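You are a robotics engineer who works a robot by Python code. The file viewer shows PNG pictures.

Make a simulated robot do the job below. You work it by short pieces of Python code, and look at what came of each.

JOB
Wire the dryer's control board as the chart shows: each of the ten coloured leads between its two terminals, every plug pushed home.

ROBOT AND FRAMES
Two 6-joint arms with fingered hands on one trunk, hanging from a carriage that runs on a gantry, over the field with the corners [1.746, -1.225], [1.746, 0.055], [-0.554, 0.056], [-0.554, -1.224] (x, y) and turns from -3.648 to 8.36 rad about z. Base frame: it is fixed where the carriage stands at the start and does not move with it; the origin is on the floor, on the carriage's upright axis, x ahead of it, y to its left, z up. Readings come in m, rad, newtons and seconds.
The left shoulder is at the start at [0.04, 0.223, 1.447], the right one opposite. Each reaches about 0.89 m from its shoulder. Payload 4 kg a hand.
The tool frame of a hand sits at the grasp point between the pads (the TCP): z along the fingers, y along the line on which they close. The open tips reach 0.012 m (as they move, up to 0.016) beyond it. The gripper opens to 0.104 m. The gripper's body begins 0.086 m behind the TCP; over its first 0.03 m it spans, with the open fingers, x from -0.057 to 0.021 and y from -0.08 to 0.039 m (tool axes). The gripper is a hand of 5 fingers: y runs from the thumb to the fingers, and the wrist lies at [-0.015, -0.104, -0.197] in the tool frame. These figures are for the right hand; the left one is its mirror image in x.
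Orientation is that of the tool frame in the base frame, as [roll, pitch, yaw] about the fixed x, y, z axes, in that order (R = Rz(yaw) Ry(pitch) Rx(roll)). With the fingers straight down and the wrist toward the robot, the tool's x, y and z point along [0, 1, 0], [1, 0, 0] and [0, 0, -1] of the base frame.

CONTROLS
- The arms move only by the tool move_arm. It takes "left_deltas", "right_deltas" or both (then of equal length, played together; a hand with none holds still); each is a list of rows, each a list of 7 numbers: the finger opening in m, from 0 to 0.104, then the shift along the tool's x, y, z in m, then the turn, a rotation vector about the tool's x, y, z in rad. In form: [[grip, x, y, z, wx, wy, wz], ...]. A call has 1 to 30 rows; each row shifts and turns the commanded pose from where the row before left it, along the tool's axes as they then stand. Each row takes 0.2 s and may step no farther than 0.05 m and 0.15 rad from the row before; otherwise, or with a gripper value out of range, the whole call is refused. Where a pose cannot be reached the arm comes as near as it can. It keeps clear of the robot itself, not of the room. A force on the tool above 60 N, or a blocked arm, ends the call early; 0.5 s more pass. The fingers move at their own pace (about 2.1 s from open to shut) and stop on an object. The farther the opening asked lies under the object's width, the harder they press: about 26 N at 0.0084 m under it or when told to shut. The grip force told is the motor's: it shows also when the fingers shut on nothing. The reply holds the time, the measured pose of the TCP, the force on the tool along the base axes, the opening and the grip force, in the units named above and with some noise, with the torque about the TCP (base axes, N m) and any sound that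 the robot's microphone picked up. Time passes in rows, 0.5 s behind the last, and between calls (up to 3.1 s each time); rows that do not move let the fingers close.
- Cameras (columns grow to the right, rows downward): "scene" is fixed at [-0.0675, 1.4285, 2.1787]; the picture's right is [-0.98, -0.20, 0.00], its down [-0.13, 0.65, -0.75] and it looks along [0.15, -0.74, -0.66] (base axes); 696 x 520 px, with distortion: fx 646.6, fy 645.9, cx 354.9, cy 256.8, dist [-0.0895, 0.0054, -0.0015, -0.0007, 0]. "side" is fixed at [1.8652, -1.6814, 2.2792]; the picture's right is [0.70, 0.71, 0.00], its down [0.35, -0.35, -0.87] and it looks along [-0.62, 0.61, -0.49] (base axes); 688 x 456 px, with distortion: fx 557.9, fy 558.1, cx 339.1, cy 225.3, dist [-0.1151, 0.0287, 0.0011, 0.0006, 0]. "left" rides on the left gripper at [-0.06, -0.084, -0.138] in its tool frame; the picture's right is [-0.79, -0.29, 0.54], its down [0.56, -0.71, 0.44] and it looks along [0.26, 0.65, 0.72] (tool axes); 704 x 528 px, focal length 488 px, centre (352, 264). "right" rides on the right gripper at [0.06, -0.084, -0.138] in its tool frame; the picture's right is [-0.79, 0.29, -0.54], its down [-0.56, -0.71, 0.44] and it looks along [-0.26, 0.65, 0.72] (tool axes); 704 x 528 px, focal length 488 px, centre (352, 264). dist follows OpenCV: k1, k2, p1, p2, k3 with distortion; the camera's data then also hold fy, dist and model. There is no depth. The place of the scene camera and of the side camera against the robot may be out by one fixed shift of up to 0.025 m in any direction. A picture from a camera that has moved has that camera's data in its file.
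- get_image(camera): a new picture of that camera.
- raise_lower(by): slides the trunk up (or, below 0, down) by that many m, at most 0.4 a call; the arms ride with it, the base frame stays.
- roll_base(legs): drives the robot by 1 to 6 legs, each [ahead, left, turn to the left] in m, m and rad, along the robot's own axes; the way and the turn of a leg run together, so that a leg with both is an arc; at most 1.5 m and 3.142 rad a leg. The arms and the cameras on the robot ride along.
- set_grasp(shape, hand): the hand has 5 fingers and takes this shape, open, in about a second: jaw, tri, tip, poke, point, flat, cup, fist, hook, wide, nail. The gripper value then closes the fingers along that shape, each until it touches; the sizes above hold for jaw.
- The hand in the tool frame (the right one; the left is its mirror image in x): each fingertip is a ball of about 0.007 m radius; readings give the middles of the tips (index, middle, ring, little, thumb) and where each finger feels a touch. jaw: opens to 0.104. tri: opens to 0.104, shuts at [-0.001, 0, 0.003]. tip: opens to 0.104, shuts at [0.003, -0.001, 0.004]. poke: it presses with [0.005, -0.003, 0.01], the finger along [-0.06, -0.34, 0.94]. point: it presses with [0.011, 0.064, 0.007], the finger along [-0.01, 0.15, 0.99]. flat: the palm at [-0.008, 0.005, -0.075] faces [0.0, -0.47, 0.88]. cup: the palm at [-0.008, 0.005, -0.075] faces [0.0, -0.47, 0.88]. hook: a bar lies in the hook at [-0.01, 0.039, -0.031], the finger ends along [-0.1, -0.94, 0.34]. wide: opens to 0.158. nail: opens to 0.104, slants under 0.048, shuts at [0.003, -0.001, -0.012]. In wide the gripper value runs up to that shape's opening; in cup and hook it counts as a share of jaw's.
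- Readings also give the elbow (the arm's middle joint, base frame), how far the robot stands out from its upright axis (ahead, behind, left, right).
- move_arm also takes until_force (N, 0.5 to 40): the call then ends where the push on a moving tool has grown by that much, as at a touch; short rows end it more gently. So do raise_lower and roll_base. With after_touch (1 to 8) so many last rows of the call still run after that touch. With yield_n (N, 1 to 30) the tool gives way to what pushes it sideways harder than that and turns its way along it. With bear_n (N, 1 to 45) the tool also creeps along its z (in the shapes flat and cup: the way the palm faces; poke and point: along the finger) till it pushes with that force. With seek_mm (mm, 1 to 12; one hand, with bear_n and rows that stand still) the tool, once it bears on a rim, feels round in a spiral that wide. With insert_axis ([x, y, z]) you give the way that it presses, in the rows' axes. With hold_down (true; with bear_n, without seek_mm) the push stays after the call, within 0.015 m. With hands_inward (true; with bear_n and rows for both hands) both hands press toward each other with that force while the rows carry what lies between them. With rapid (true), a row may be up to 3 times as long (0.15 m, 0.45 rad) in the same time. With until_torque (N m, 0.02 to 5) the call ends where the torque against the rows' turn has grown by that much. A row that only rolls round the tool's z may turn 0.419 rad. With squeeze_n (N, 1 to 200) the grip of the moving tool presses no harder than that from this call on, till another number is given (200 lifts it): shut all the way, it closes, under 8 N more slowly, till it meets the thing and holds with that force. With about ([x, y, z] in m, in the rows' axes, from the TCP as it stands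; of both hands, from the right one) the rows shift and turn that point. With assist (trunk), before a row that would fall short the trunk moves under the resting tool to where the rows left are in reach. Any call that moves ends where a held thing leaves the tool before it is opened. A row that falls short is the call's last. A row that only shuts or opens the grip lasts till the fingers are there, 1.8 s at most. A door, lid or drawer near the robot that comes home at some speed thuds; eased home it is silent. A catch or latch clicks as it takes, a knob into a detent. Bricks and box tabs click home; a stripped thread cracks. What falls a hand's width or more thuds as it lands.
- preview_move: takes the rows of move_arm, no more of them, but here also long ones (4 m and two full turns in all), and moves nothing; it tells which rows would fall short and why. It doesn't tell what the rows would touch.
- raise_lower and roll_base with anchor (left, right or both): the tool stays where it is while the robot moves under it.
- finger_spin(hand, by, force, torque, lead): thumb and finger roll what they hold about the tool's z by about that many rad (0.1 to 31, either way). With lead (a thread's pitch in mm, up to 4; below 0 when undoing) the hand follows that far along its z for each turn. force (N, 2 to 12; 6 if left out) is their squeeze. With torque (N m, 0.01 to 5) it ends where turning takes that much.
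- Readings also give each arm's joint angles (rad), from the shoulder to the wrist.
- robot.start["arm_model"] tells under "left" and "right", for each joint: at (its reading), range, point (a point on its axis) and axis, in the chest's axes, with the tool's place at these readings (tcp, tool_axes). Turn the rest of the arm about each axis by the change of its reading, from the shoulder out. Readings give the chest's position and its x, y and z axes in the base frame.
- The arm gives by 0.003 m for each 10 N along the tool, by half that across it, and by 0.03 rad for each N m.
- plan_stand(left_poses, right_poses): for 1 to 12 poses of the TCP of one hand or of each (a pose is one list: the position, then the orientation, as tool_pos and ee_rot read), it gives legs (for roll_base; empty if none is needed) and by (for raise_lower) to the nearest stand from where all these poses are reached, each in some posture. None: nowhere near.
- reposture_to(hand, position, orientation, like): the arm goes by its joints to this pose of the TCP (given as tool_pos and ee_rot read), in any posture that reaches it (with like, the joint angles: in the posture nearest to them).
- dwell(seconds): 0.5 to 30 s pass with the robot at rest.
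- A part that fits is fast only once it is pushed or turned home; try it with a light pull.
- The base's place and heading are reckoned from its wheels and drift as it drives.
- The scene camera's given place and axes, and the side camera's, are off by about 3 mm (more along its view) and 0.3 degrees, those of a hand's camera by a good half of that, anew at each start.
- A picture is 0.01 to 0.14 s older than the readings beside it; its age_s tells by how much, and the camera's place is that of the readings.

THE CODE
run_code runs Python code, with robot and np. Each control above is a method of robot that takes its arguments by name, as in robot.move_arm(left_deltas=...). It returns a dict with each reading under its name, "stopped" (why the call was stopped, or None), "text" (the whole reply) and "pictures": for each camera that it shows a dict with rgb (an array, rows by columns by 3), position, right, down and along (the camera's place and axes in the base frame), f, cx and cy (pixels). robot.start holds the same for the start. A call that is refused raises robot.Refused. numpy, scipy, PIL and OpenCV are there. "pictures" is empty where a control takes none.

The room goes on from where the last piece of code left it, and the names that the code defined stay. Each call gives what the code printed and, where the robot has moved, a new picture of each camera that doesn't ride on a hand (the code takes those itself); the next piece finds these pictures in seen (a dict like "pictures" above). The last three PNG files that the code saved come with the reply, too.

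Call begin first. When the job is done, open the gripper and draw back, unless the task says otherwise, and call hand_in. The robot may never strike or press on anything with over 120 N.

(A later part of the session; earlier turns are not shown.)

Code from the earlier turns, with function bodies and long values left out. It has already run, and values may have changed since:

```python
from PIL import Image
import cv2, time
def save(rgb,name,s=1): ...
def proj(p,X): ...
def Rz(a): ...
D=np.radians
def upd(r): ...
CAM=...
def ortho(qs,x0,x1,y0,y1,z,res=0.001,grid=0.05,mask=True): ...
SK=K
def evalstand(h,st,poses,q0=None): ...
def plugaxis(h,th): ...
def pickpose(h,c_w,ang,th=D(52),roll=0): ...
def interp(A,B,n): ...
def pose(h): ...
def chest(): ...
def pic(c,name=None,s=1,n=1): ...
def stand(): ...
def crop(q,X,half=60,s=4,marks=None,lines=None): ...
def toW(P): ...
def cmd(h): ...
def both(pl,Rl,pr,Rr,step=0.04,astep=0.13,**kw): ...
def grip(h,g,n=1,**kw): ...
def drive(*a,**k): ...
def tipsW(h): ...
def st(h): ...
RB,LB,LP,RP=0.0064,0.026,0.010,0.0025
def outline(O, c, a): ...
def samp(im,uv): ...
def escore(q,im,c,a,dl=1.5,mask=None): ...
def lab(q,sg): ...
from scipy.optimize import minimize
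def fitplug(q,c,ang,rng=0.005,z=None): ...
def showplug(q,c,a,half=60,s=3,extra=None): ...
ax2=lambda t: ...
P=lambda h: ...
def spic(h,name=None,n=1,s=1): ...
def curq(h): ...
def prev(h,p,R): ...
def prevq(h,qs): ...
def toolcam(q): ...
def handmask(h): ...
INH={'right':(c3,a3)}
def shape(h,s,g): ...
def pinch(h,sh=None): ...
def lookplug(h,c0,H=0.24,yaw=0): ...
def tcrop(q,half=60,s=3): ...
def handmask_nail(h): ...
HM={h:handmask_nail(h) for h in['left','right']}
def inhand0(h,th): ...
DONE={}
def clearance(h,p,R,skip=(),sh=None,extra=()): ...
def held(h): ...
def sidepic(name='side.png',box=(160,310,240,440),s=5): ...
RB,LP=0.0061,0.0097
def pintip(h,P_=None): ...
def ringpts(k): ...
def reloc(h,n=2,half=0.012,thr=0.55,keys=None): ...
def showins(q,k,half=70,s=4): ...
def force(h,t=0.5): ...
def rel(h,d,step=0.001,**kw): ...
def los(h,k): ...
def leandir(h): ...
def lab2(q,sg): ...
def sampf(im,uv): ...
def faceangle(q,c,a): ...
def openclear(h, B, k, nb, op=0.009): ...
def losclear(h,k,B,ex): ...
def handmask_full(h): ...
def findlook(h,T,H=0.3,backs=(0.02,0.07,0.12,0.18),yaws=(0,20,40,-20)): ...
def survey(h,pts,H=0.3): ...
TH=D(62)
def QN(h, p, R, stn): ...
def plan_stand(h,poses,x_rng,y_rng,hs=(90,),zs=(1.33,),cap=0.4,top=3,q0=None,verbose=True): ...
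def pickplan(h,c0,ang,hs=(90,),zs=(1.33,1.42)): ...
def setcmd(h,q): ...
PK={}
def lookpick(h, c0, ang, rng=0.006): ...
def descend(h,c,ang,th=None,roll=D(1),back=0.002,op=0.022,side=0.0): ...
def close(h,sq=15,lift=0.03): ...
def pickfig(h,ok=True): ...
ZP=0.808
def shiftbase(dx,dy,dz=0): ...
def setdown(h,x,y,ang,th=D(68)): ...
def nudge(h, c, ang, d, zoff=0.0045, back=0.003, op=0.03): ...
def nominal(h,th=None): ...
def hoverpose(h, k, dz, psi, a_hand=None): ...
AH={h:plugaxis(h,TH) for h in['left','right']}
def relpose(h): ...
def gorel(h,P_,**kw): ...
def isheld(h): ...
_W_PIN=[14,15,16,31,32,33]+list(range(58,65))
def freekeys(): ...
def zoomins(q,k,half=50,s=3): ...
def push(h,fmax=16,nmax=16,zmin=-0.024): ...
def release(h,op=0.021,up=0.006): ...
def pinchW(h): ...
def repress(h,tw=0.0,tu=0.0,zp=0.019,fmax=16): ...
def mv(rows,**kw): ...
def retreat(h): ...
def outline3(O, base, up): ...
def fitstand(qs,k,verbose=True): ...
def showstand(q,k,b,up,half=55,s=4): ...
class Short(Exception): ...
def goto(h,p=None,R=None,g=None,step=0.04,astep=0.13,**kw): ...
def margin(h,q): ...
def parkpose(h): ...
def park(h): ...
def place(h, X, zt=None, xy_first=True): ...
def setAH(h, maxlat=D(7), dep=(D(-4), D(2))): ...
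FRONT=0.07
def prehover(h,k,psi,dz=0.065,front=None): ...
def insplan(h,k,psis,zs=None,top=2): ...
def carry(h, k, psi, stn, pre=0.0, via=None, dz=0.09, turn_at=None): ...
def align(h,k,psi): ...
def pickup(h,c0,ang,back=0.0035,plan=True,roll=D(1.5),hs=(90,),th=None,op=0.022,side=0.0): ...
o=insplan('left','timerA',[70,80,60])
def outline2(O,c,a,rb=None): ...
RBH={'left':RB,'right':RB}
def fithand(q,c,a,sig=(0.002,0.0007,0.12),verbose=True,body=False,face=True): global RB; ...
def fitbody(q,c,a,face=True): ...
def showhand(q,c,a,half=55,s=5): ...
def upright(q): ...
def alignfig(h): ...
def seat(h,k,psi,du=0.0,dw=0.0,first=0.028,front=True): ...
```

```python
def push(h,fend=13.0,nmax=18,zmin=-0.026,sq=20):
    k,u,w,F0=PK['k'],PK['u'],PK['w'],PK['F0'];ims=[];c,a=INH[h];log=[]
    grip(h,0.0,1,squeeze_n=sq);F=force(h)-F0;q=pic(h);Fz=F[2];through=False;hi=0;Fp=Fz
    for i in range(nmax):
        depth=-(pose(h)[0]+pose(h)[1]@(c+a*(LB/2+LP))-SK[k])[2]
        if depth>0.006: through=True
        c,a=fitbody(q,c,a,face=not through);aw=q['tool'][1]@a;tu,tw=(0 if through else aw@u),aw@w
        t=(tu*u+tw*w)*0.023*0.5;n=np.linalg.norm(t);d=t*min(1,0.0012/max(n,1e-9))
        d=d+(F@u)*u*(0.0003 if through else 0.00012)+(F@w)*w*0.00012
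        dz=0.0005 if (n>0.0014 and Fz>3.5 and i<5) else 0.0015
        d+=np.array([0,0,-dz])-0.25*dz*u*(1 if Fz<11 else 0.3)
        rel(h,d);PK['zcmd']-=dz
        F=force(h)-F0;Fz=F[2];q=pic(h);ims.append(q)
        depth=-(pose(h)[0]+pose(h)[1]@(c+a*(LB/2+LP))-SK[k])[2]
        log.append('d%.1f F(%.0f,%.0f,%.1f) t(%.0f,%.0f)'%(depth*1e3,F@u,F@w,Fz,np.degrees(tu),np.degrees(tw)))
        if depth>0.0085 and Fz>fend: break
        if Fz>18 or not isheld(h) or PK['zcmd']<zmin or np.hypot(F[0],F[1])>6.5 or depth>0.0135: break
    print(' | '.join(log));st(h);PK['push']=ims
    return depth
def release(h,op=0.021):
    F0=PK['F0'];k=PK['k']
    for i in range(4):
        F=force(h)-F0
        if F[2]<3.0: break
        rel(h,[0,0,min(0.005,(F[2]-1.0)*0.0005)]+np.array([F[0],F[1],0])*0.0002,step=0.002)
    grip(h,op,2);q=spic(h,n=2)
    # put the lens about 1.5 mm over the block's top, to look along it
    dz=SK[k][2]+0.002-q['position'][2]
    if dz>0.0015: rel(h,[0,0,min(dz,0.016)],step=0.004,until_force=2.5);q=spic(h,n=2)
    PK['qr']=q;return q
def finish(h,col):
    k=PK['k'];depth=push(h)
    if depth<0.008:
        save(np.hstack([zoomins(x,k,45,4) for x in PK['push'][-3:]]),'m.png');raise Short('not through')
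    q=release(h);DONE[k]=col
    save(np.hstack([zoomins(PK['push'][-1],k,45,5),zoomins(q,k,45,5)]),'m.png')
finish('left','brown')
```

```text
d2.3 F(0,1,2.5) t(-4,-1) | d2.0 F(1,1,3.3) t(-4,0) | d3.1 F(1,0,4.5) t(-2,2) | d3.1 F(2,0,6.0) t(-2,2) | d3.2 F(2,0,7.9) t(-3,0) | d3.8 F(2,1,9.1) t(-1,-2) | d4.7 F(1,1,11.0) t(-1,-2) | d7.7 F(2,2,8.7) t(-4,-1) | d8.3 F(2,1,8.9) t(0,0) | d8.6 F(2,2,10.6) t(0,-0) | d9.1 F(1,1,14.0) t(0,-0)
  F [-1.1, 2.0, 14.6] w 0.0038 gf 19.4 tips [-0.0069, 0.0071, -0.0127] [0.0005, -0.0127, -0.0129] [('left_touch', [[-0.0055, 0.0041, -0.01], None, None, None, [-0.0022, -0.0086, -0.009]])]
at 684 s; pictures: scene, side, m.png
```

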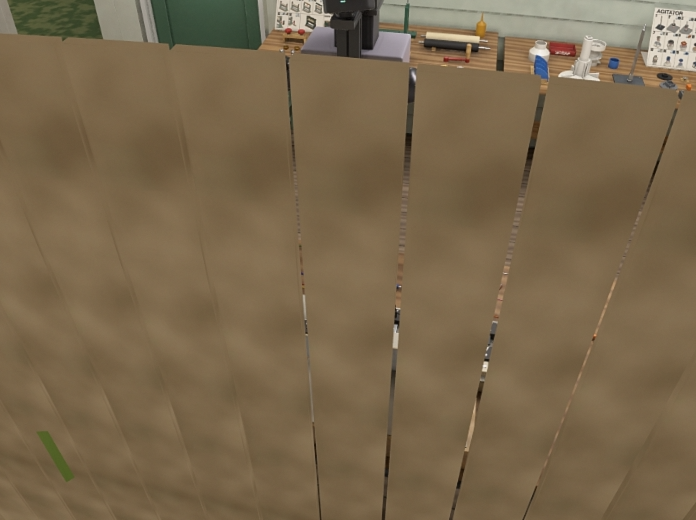

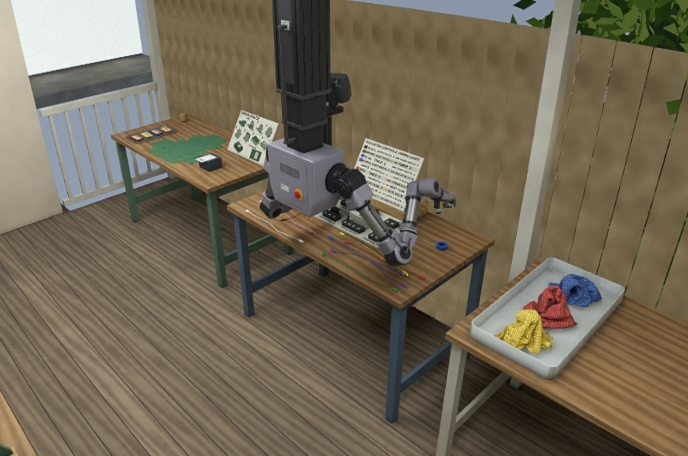

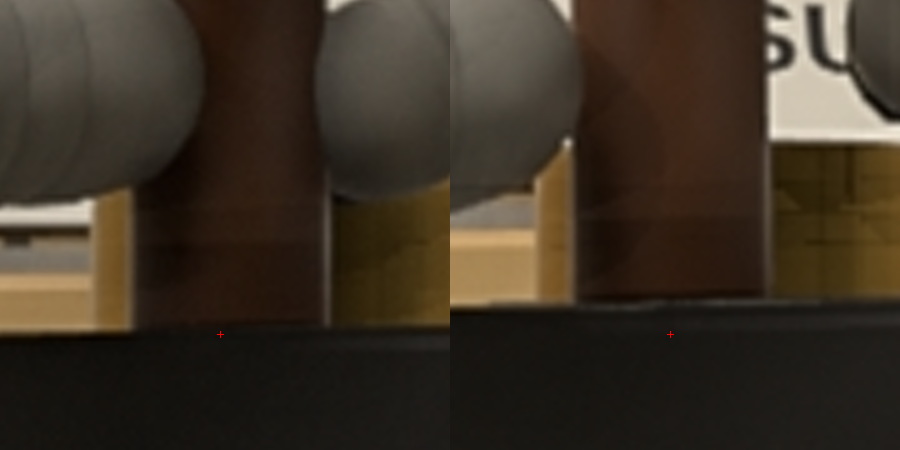

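```python
def retreat(h,up=0.08):
    for d,s in[(leandir(h)*0.022+[0,0,0.012],0.008),(leandir(h)*0.03+[0,-0.02,0.025],0.01),(np.array([0,-0.04,up-0.037]),0.012)]:
        r=rel(h,d,step=s,until_force=3.5)
        if r['stopped']: print(force(h));raise Short('snag on retreat')
    PK['qret']=spic(h)
def home(h):
    # back to the parking pose, drawing the carriage away from the board first
    s_=stand()
    if s_[1]>-0.5: drive(s_[0],-0.52,s_[2])
    park(h)
retreat('left');a=upright(PK['qret']);home('left')
print(drive(-0.53,-0.5))
V=survey('right',[(-0.32,0.04)],0.3)
save(np.hstack([a,ortho(V,-0.55,-0.13,-0.12,0.3024,ZP,res=0.0006)[:704]]),'m.png')
```

```text
[-0.5234 -0.501   1.5702  1.3329]
at 706 s; pictures: scene, side, m.png
```

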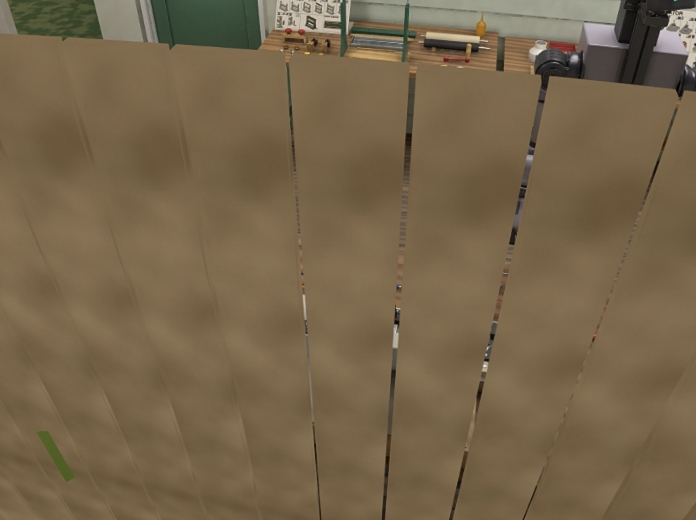

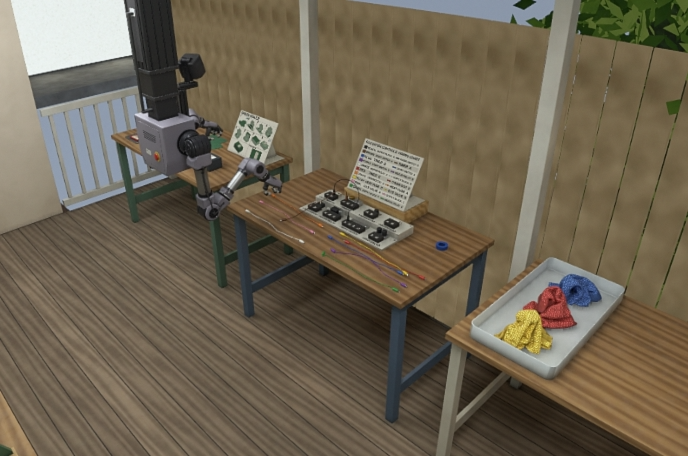

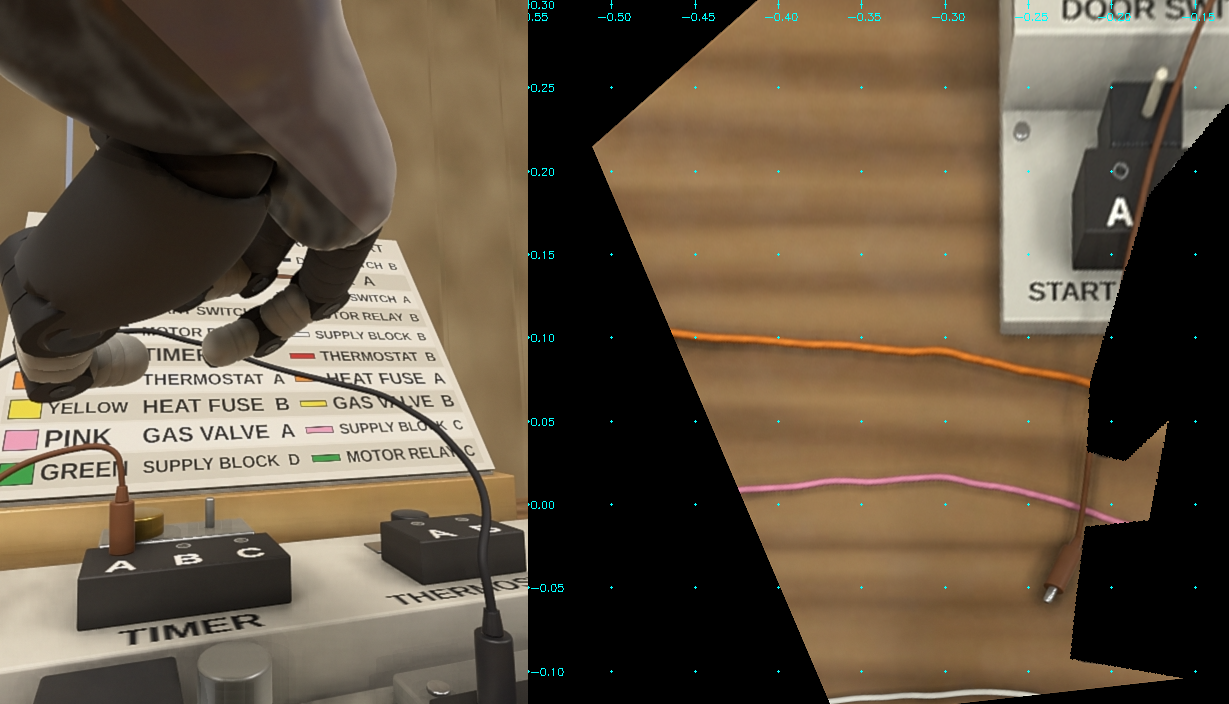

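```python
def pickplan(h,c0,ang,hs=(90,),zs=(1.33,1.42)):
    sg=1 if h=='right' else -1;A=pickpose(h,c0,ang,th=TH);poses=[(A[0]+[0,0,0.12],A[1]),A];out=[];cur=stand()
    for hd in hs:
        for z in zs:
            for fw in np.arange(0.25,0.65,0.07):
                for lt in np.arange(0.1,0.6,0.07):
                    s=c0-Rz(D(hd))@np.array([fw,-sg*lt,0])
                    if s[0]<-0.54 or s[1]>-0.25: continue
                    m,Q,ze=evalstand(h,(s[0],s[1],D(hd),z),poses,QN(h,0,0,0))
                    if m>0 and ze>0.95: out.append((min(m,0.4)-0.1*np.hypot(s[0]-cur[0],s[1]-cur[1])-0.003*abs(hd-90)-0.2*abs(z-cur[3])+0.1*fw,m,(s[0],s[1],D(hd),z),Q))
    out.sort(key=lambda o:-o[0])
    for o in out[:2]: print('  stand',np.round(o[2],2),'margin',round(o[1],2),'q',o[3][-1].round(2))
    return out[0] if out else None
o=pickplan('right',np.array([-0.228,-0.043,ZP]),D(243),hs=(90,105,120,135))
```

```text
stand [-0.49 -0.52  1.83  1.33] margin 0.41 q [ 0.02  0.65  0.    1.47  1.34 -1.32 -0.59]
  stand [-0.54 -0.29  1.57  1.42] margin 0.45 q [-0.27  0.49  0.    1.57  1.22 -1.3  -0.88]
at 706 s; pictures: none, as the robot has not moved
```

```python
def spin(h,hd):
    # turn the carriage in small steps while the hand stays about in place
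    X=cmd(h)[0].copy()
    while abs(hd-stand()[2])>0.035:
        s_=stand();d=np.clip(hd-s_[2],-0.14,0.14);r_=Rz(d)@(cmd(h)[0]-[s_[0],s_[1],0]);t=X-r_
        drive(max(t[0],-0.545),t[1],s_[2]+d)
park('right');drive(*o[2])
pickup('right',[-0.228,-0.043],D(243),plan=False,th=D(65))
spin('right',np.pi/2);print(pose('right')[0],stand(),held('right'))
o=insplan('right','doorA',[65,70,55])
```

```text
plug [-0.2292 -0.0378  0.808 ] 242.3 4.2
STOPPED: stopped in row 11 (right hand): the force on the tool changed by as much as was asked; the commanded pose now lies on the row's line, as far along as the tool got
  F [0.0, 0.1, 1.6] w 0.022 gf 0.1 tips [0.0072, 0.0172, -0.0117] [0.0016, -0.0197, -0.0133] [('right_touch', [None, None, None, None, [-0.0043, -0.0124, -0.0058]])]
  tips z 0.8095 0.8104
  F [0.4, -1.2, 4.3] w 0.006 gf 15.3 tips [0.0072, 0.0064, -0.0116] [0.0, -0.0136, -0.0128] [('right_touch', [[0.0043, 0.0032, -0.0122], None, None, None, [-0.0001, -0.0091, -0.0096]])]
  F [-1.1, 0.4, -0.2] w 0.0066 gf 7.0 tips [0.0059, 0.0087, -0.0119] [0.0, -0.0136, -0.0128] [('right_touch', [[0.0049, 0.0034, -0.0124], None, None, None, [0.0023, -0.009, -0.0117]])]
  inhand ang [ 1.  -7.8] score 2.58 face 4.9 rb 6.23 c [ 6.3 -3.7 -8.8] a [ 0.839 -0.371  0.398]
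[-0.1701 -0.0347  0.9056] [-0.5444 -0.4335  1.5741  1.3319] 0.020999999999999998
  psi 65 stand [-0.53 -0.35  1.57  1.33] margin 0.35 q [ 0.2   0.21  0.    1.44  0.91 -0.4  -1.8 ]
  psi 70 stand [-0.53 -0.29  1.57  1.33] margin 0.37 q [ 0.01  0.3   0.    1.65  1.05 -0.44 -1.84]
at 733 s; pictures: scene, side, m.png
```

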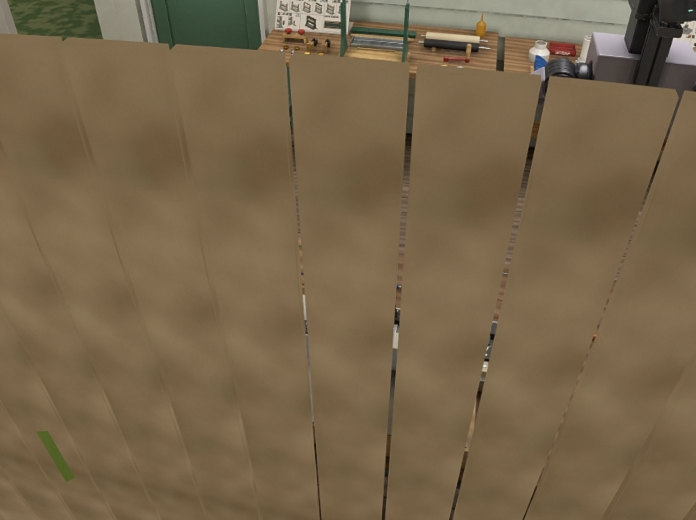

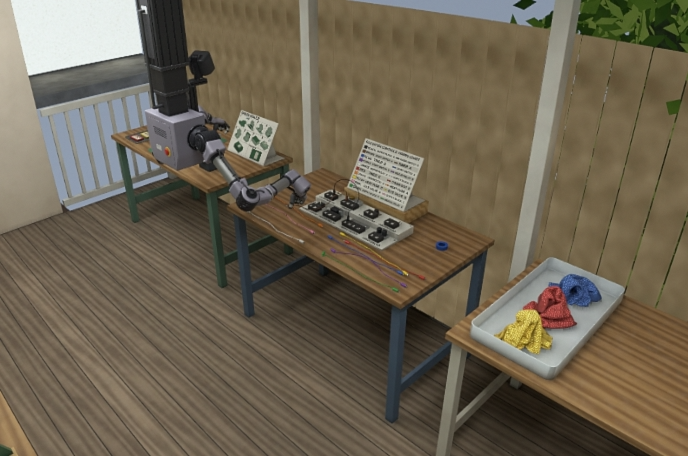

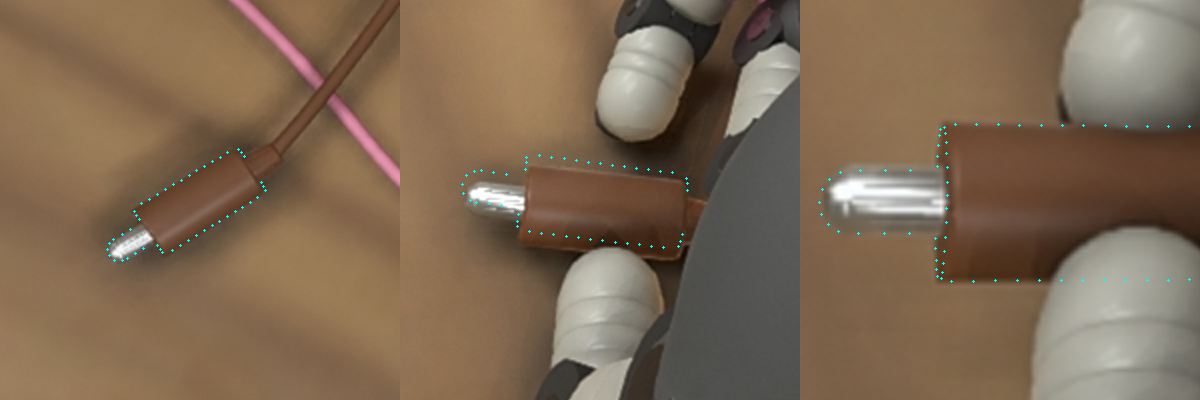

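```python
carry('right','doorA',o[2],o[3],turn_at=(-0.2,0.1),dz=0.16)
p,R=cmd('right');goto('right',p+[0,0.05,0],R,step=0.015)
FRONT=0.02
align('right','doorA',o[2]);FRONT=0.07;st('right')
F=seat('right','doorA',o[2],front=False)
a=np.array(Image.open('m.png'));save(np.hstack([cv2.resize(upright(PK['qa']),(300,400)),a]),'m.png');sidepic(box=(160,250,270,400),s=6)
```

```text
turned at [-0.2021  0.1026  1.0491] [ 0.038  0.332  0.     2.077  0.454 -0.75  -1.127]
register ['doorA'] corr mm/mrad [0.2 1.6 0.5 0. ] maxres 0.01
  reloc vs cmd mm [-0.5  1.2 -0.5] [-2.  4. -2.]
  inhand ang [3.  1.4] score 3.01 face 6.9 rb 6.19 c [ 6.1 -3.7 -8.6] a [ 0.867 -0.352  0.352]
  lean in hand lat,depth [2.9 9. ]
  F [-0.5, -0.2, -0.7] w 0.0068 gf 6.6 tips [0.0075, 0.0069, -0.0113] [-0.0002, -0.0127, -0.0132] [('right_touch', [[0.0053, 0.0024, -0.0127], None, None, None, [0.002, -0.0083, -0.0123]])]
  clearance [(2, 'thumb', 'door'), (8, 'tips', 'door'), (16, 'index', 'door'), (20, 'cam', 'start')]
register ['doorA'] corr mm/mrad [ 1.1 -1.  -0.7  0. ] maxres 0.01
  reloc vs cmd mm [-0.2 -1.   3.4] [-1. -4. -2.]
register: no rings
  inhand ang [-0.7  0.1] score 3.23 face 6.0 rb 6.22 c [ 6.  -3.7 -8.5] a [ 0.864 -0.349  0.363]
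  seat force u,w,z [0.4 0.8 1.7] F0 [0.24 0.09 0.15] tilt u,w deg [-5.8 -0.1] slip -0.8 tip [ 2.6  1.4 -3.8]
at 755 s; pictures: scene, side, m.png, side.png
```

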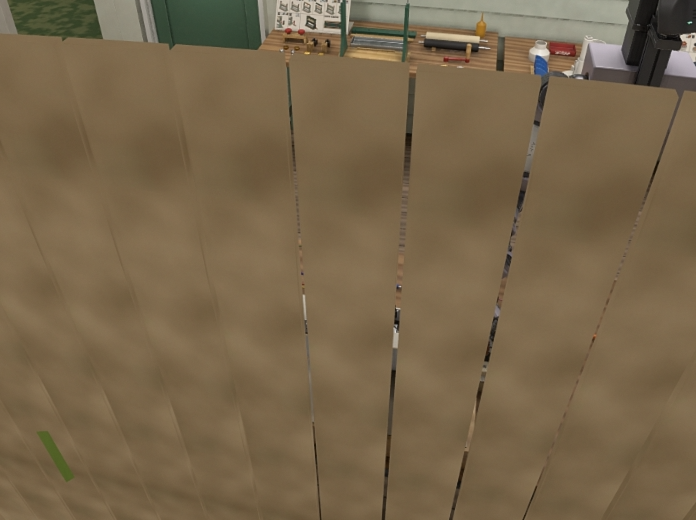

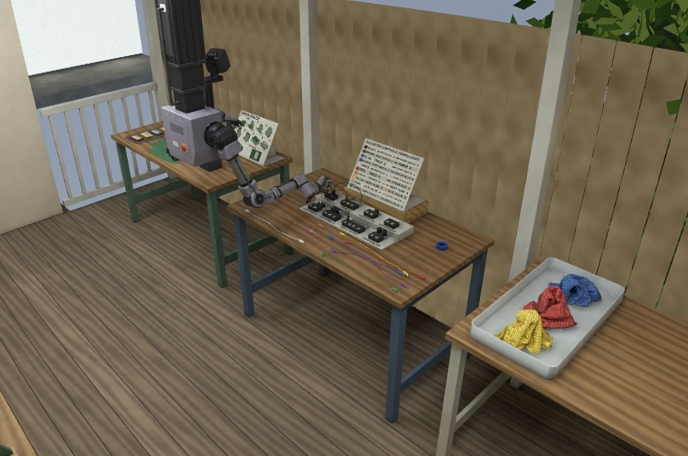

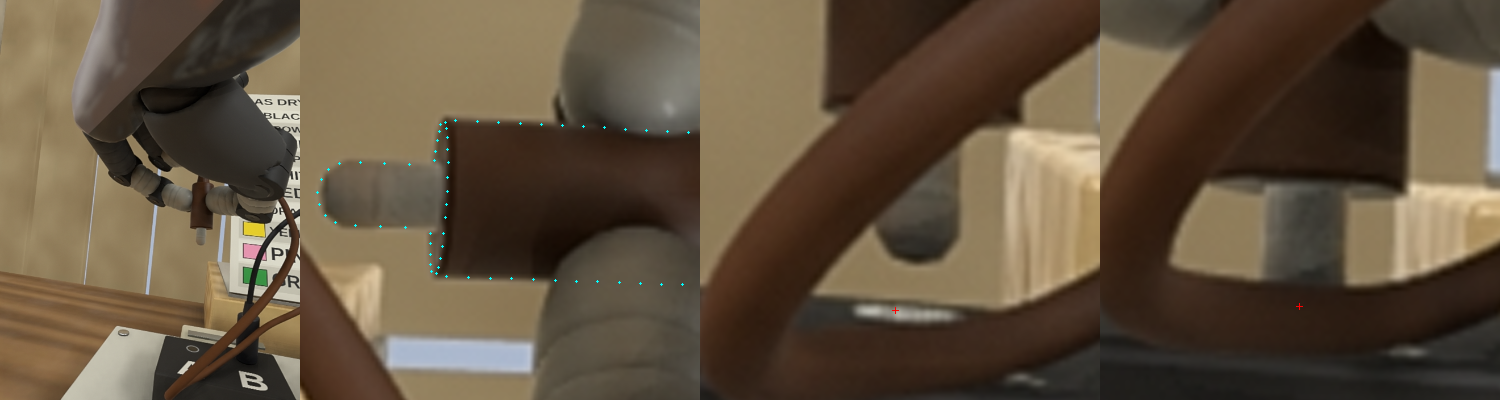

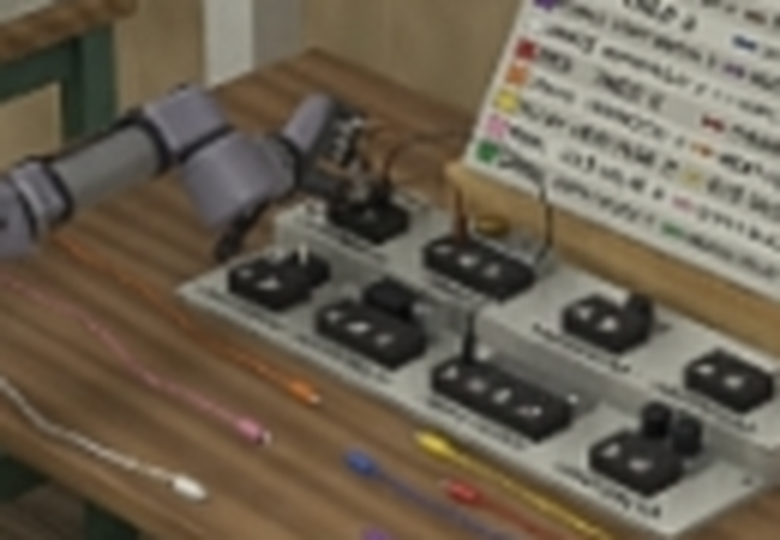

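```python
def push(h,fend=13.0,nmax=18,zmin=-0.026,sq=20,tilt=None):
    k,u,w,F0=PK['k'],PK['u'],PK['w'],PK['F0'];ims=[];c,a=INH[h];log=[]
    grip(h,0.0,1,squeeze_n=sq);F=force(h)-F0;q=pic(h);Fz=F[2];through=False
    dep=lambda:-(pose(h)[0]+pose(h)[1]@(c+a*(LB/2+LP))-SK[k])[2]
    z0=pose(h)[0][2];rest=None if tilt is None else np.array(tilt,float)
    for i in range(nmax):
        depth=dep()
        if depth>0.006+(0.0015 if rest is not None else 0): through=True
        if rest is None:
            c,a=fitbody(q,c,a,face=not through);aw=q['tool'][1]@a;tu,tw=(0 if through else aw@u),aw@w
        else: tu,tw=rest
        t=(tu*u+tw*w)*0.023*0.5;n=np.linalg.norm(t);d=t*min(1,0.0012/max(n,1e-9))
        if rest is not None: rest=rest-np.array([d@u,d@w])/0.023*0.75
        d=d+(F@u)*u*(0.0003 if through else 0.00012)+(F@w)*w*(0.00012 if rest is None else 0.0003)
        dz=0.0005 if (n>0.0014 and Fz>3.5 and i<5) else 0.0015
        d+=np.array([0,0,-dz])-0.25*dz*u*(1 if Fz<11 else 0.3)
        rel(h,d);PK['zcmd']-=dz
        F=force(h)-F0;Fz=F[2];q=pic(h);ims.append(q);depth=dep()
        log.append('d%.1f F(%.0f,%.0f,%.1f) t(%.0f,%.0f)'%(depth*1e3,F@u,F@w,Fz,np.degrees(tu),np.degrees(tw)))
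        if depth>(0.0085 if rest is None else 0.0105) and Fz>fend: break
        if Fz>7 and PK['zcmd']>-0.0062: print('too stiff too early');break
        if Fz>18 or not isheld(h) or PK['zcmd']<zmin or np.hypot(F[0],F[1])>6.5 or depth>0.0145: break
    print(' | '.join(log));st(h);PK['push']=ims
    return depth
def finish(h,col,**kw):
    k=PK['k'];depth=push(h,**kw)
    if depth<0.008:
        save(np.hstack([zoomins(x,k,45,4) for x in PK['push'][-3:]]),'m.png');raise Short('not through')
    q=release(h);DONE[k]=col
    save(np.hstack([zoomins(PK['push'][-1],k,45,5),zoomins(q,k,45,5),cv2.resize(upright(q),(338,450))]),'m.png')
finish('right','brown',tilt=(D(-5.8),0))
```

```text
d4.5 F(1,2,2.8) t(-6,0) | d4.8 F(2,1,2.6) t(-4,-0) | d5.6 F(2,2,4.2) t(-2,-0) | d6.3 F(2,1,5.2) t(-1,-0) | d6.7 F(2,1,6.5) t(-1,0) | d8.0 F(1,1,7.9) t(-1,0) | d7.9 F(2,1,9.5) t(-0,0) | d10.1 F(1,1,11.3) t(-0,0) | d10.0 F(1,1,12.6) t(-0,0) | d9.5 F(0,1,14.7) t(-0,0) | d12.6 F(-0,1,17.0) t(-0,0)
  F [-0.9, -0.4, 17.6] w 0.0052 gf 20.6 tips [0.0067, 0.007, -0.0126] [-0.006, -0.0101, -0.0147] [('right_touch', [[0.0033, 0.004, -0.0118], None, None, None, [-0.0028, -0.0062, -0.0123]])]
at 775 s; pictures: scene, side, m.png
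```

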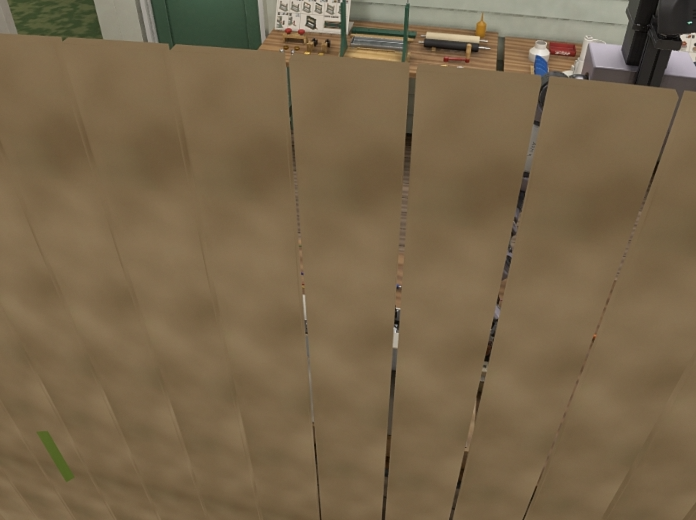

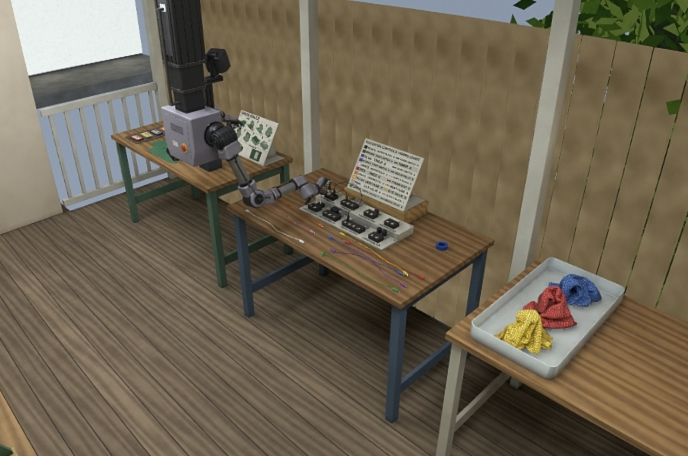

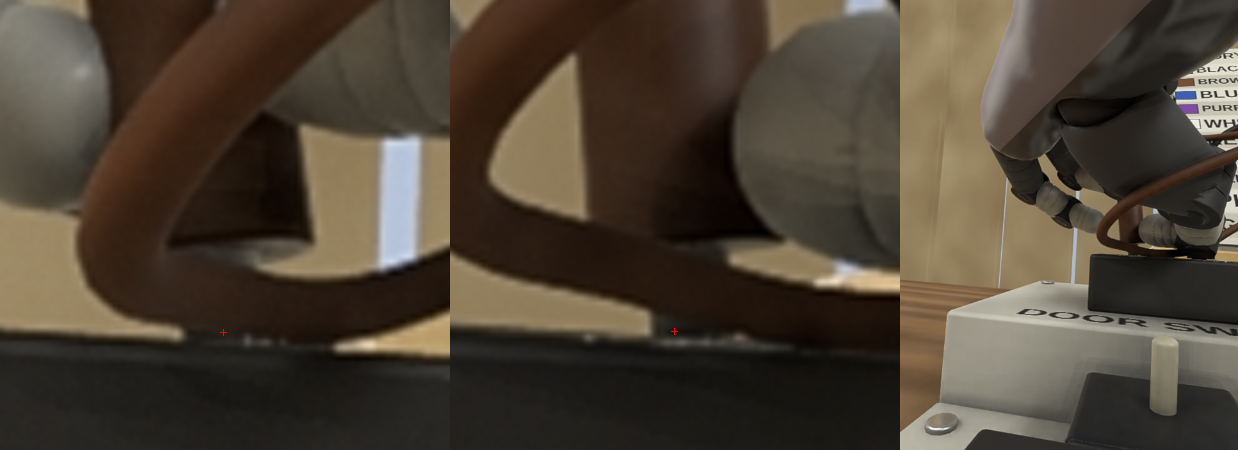

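```python
DONE.pop('doorA')
rel('right',[0,0,0.011],step=0.003,until_force=2)
q=spic('right',n=3);print(pinchW('right')-SK['doorA'])
save(np.hstack([upright(q),cv2.resize(zoomins(q,'doorA',88,4),(704,704))]),'m.png')
```

```text
[-0.0043 -0.0009  0.0266]
at 776 s; pictures: scene, side, m.png
```

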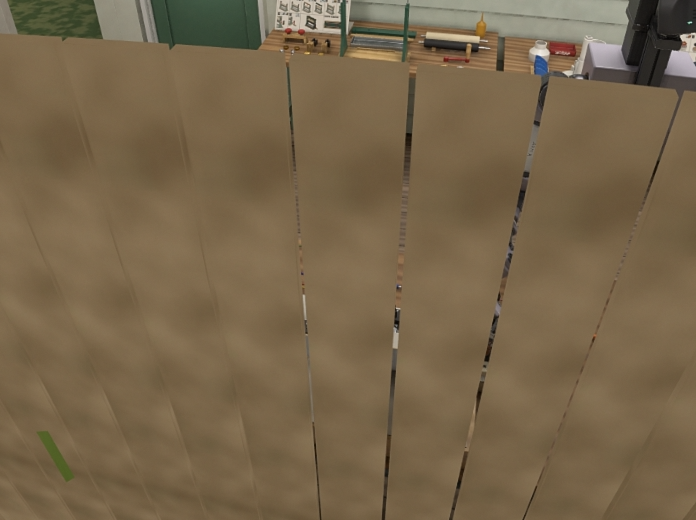

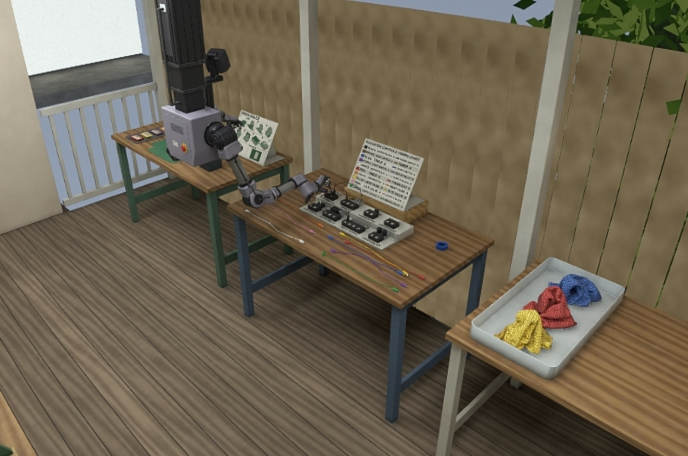

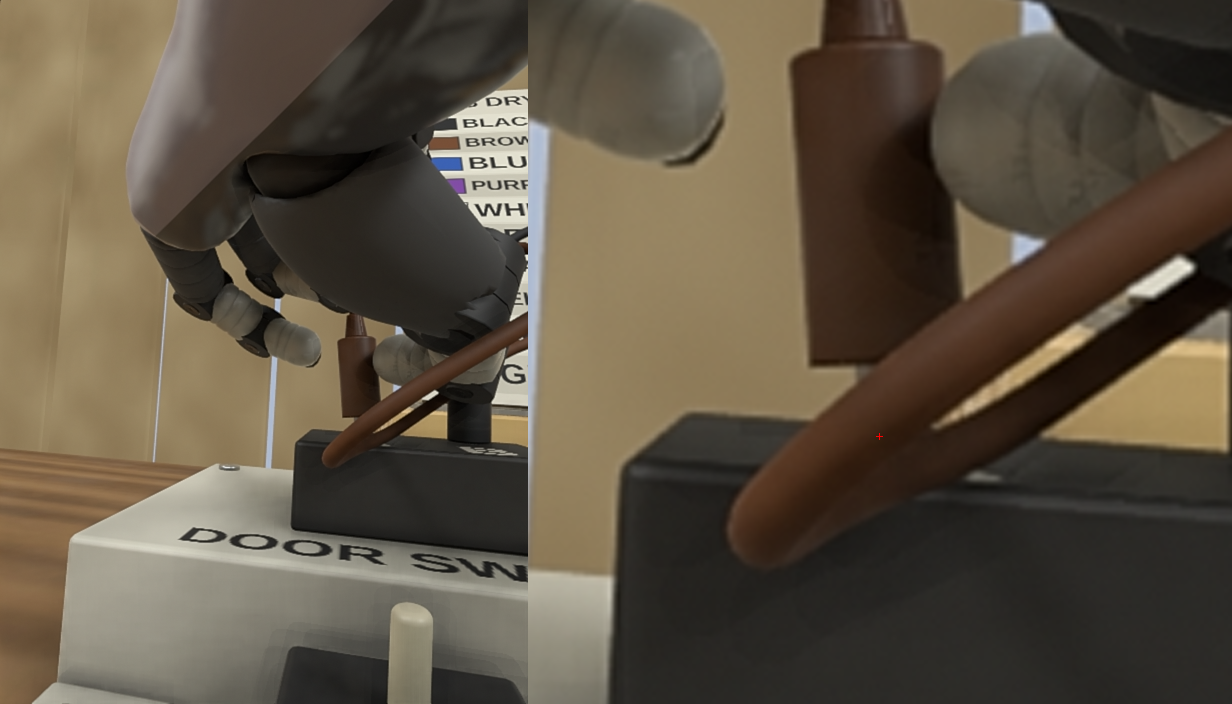

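```python
h='right';k='doorA';u,w=PK['u'],PK['w']
rel(h,np.array([0,0,-0.003])+0.001*u);F0=force(h);PK['F0']=F0
grip(h,0.0,7,squeeze_n=15);F=force(h)-F0;st(h);print(F@u,F@w,F[2])
q=pic(h,n=3);c_,a_=inhand0(h,TH);c,a=fithand(q,c_+0.004*a_,a_,body=True);aw=q['tool'][1]@a;print('tilt',np.degrees([aw@u,aw@w]),(pinchW(h)-SK[k])@np.array([u,w,[0,0,1]]).T)
ims=[showhand(q,c,a,50,4)]
for i in range(2):
    rel(h,-0.0015*w-0.0012*u);F=force(h)-F0;q=pic(h,n=2);c,a=fitbody(q,c,a);aw=q['tool'][1]@a
    print('F',np.round([F@u,F@w,F[2]],1),'tilt',np.degrees([aw@u,aw@w]),(pinchW(h)-SK[k])@np.array([u,w,[0,0,1]]).T);ims.append(showhand(q,c,a,50,4))
INH[h]=(c,a)
save(np.hstack([np.rot90(i) for i in ims]+[zoomins(q,k,50,4)]),'m.png')
```

```text
F [2.2, -0.9, -0.6] w 0.0055 gf 6.4 tips [0.0052, 0.0062, -0.012] [0.0007, -0.0165, -0.0125] [('right_touch', [[0.002, 0.0017, -0.0064], None, None, None, [0.0036, -0.0118, -0.0064]])]
-0.683155942790239 -0.7672013802323218 0.29000000000000004
  inhand ang [ 1.4 -6.9] score 2.78 face 1.0 rb 6.17 c [ 6.2 -6.6 -8.2] a [ 0.826 -0.351  0.441]
tilt [-2.3485 -2.6335] [-0.0023 -0.0002  0.0233]
F [-0.2  0.4  0.1] tilt [-3.0514 -0.879 ] [-0.0027 -0.0008  0.0234]
F [0.6 0.6 0.2] tilt [3.8975 2.2815] [-0.004  -0.0022  0.0227]
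at 783 s; pictures: scene, side, m.png
```

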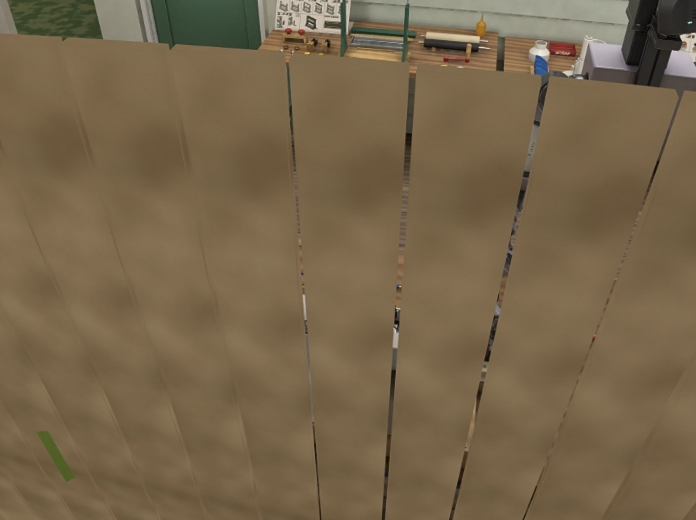

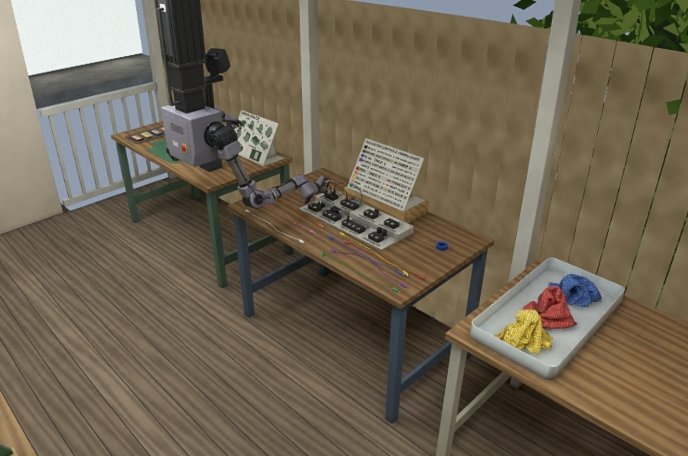

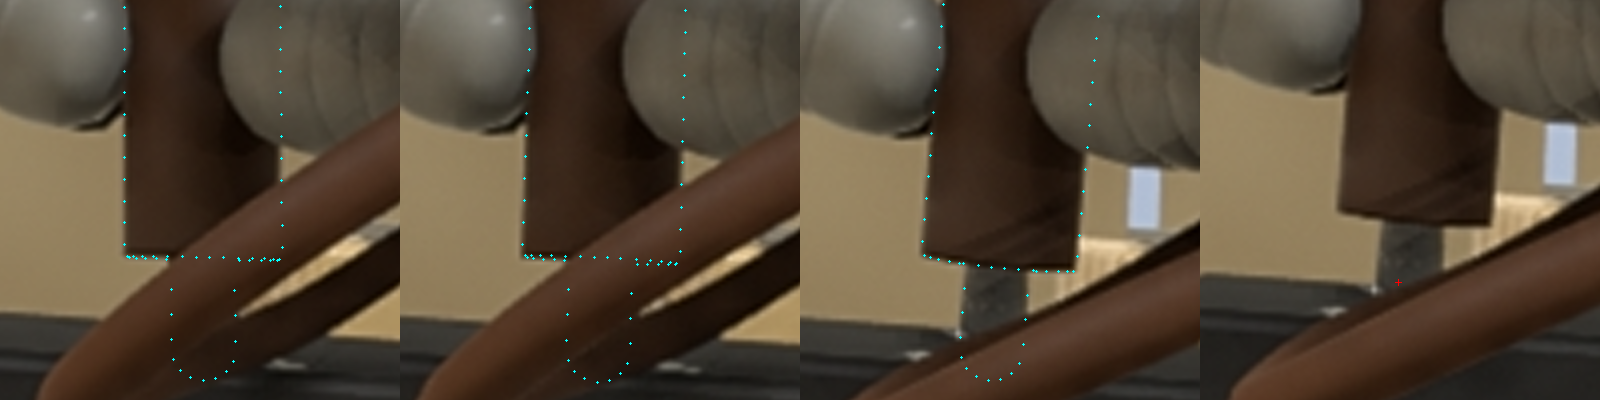

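```python
PK['zcmd']=-0.0063
finish('right','brown')
```

```text
d4.3 F(0,0,2.5) t(-1,2) | d5.4 F(1,0,2.4) t(0,1) | d4.3 F(1,1,5.0) t(1,-0) | d5.0 F(1,1,6.0) t(3,0) | d5.9 F(0,2,8.5) t(-1,0) | d2.8 F(0,1,9.5) t(27,10) | d-1.2 F(-0,1,10.4) t(44,5) | d5.5 F(-1,1,12.6) t(3,-1) | d6.1 F(-3,2,14.5) t(11,-7) | d6.0 F(-1,3,16.2) t(0,-9) | d6.0 F(-1,5,16.7) t(0,-10)
  F [-3.6, -0.5, 16.9] w 0.0021 gf 20.4 tips [0.0059, 0.0049, -0.0114] [-0.0048, -0.0121, -0.0142] [('right_touch', [[0.0042, 0.0016, -0.0089], None, None, None, [-0.003, -0.0069, -0.0104]])]
Traceback (most recent call last):
  File "code79", line 3, in <module>
    finish('right','brown')
    ~~~~~~^^^^^^^^^^^^^^^^^
  File "code76", line 29, in finish
    save(np.hstack([zoomins(x,k,45,4) for x in PK['push'][-3:]]),'m.png');raise Short('not through')
                                                                          ^^^^^^^^^^^^^^^^^^^^^^^^^^
Short: not through
at 798 s; pictures: scene, side, m.png
```

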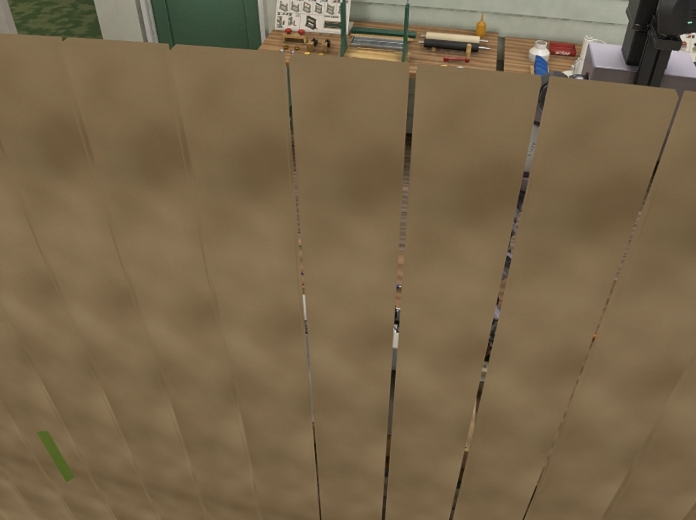

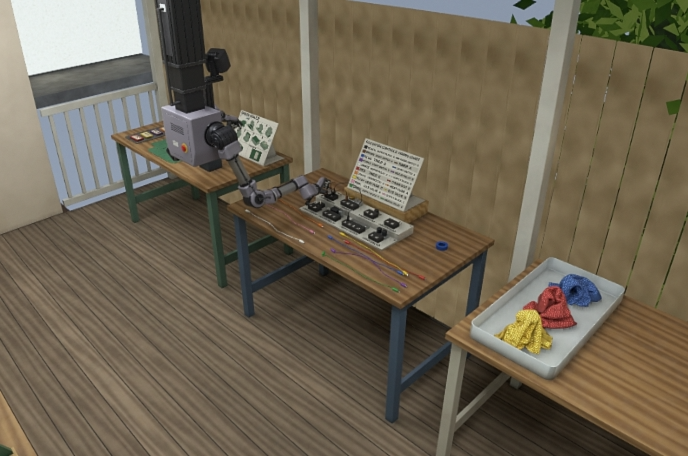

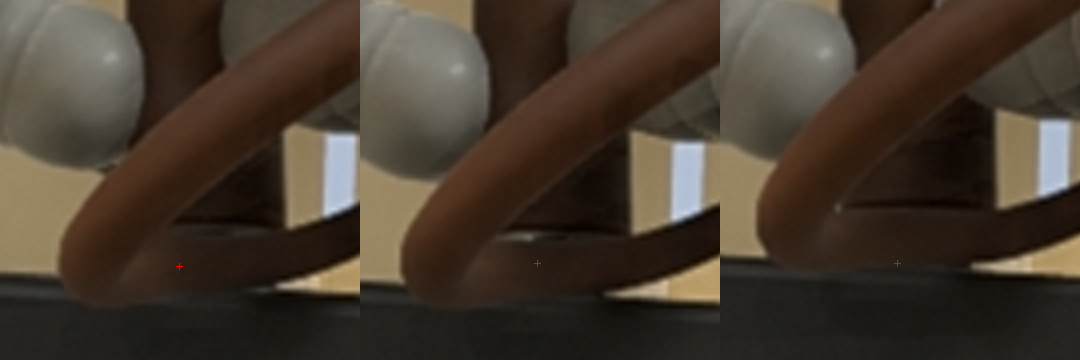

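```python
def loadpoint(h,k,n=6):
    Fs=[];Ts=[]
    for i in range(n):
        r=upd(robot.dwell(seconds=0.5));Fs.append(r[h+'_mean force']);Ts.append(r[h+'_ft_torque'])
    F=np.mean(Fs,0)-PK['F0'];T=np.mean(Ts,0);p=pose(h)[0];dz=SK[k][2]-p[2]
    x=(dz*F[0]-T[1])/F[2];y=(T[0]+dz*F[1])/F[2]
    return F,T,(p[:2]+[x,y]-SK[k][:2])*1e3
print(loadpoint('right','doorA'));st('right')
q=pic('right',n=3);save(np.hstack([upright(q),cv2.resize(zoomins(q,'doorA',88,4),(704,704))]),'m.png')
```

```text
(array([-3.98  , -0.79  , 16.7667]), array([-0.125 ,  0.055 , -0.0583]), array([0.992, 5.649]))
  F [-3.5, -1.1, 16.6] w 0.0021 gf 20.3 tips [0.0059, 0.0049, -0.0114] [-0.0048, -0.0121, -0.0142] [('right_touch', [[0.004, 0.0021, -0.0095], None, None, None, [-0.003, -0.0079, -0.0095]])]
at 801 s; pictures: scene, side, m.png
```

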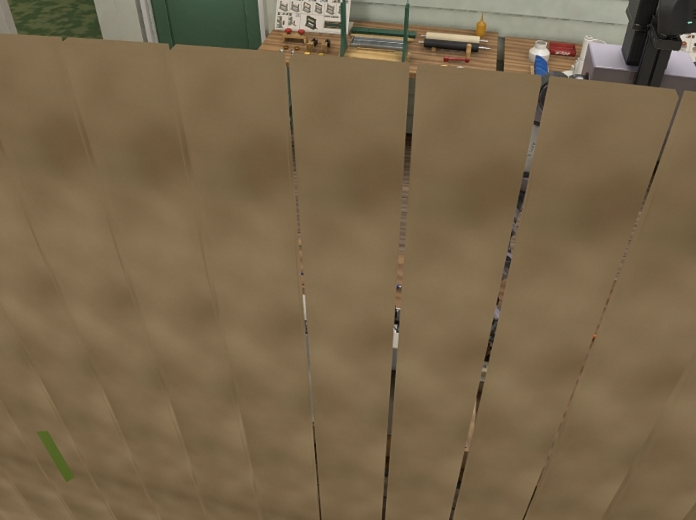

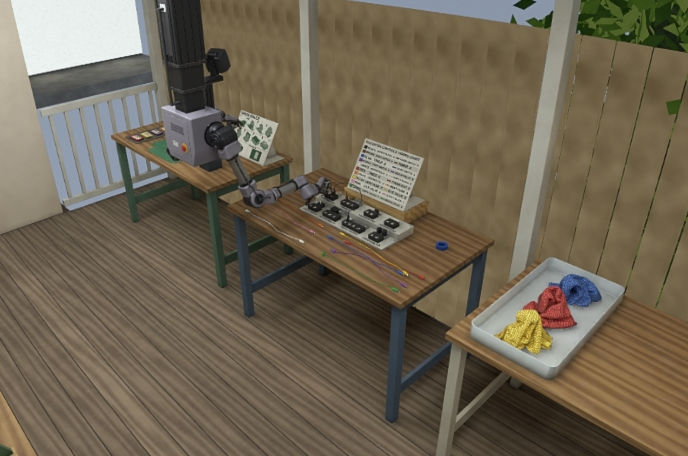

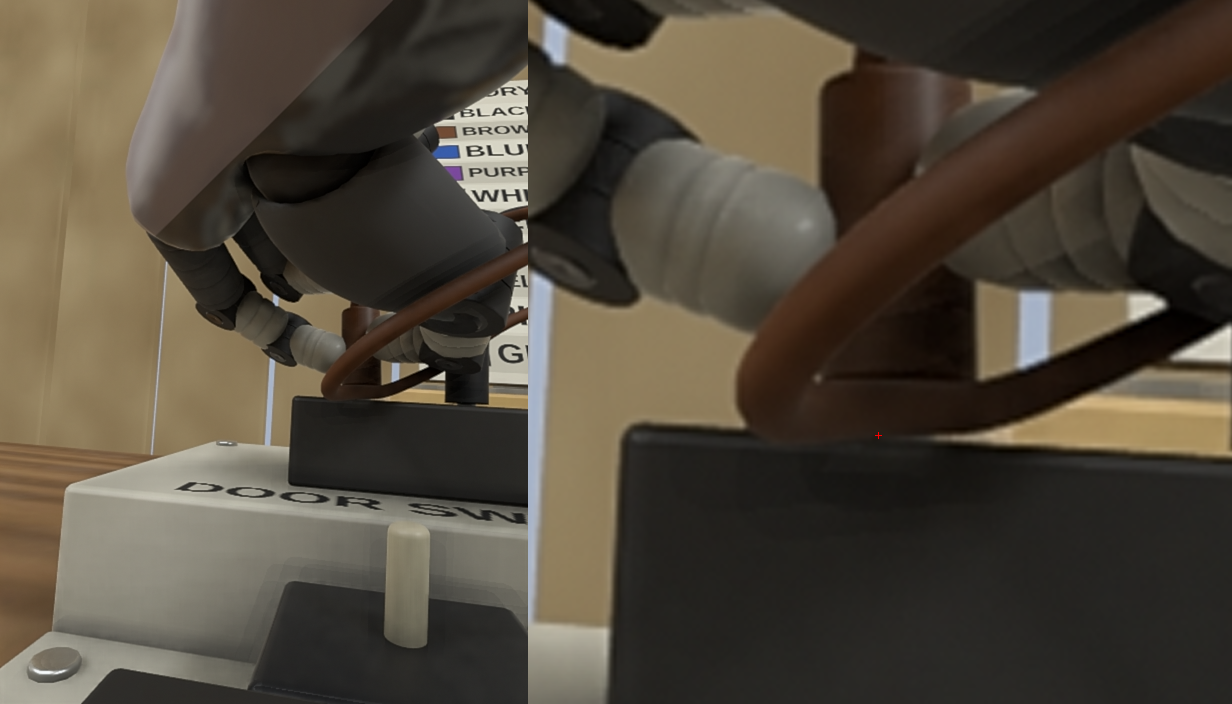

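```python
ims=[]
for i in range(5):
    rel(h,-0.001*u+0.0002*w);F,T,lp=loadpoint(h,k,2);print(np.round([F@u,F@w,F[2]],1),lp.round(1),(pose(h)[0]-SK[k])[2].round(4));ims.append(pic(h))
    if F[2]<11.5: break
save(np.hstack([zoomins(x,k,45,3) for x in ims]),'m.png')
```

```text
[ 1.8  4.  10.4] [-1.2  5.2] 0.0092
at 803 s; pictures: scene, side, m.png
```

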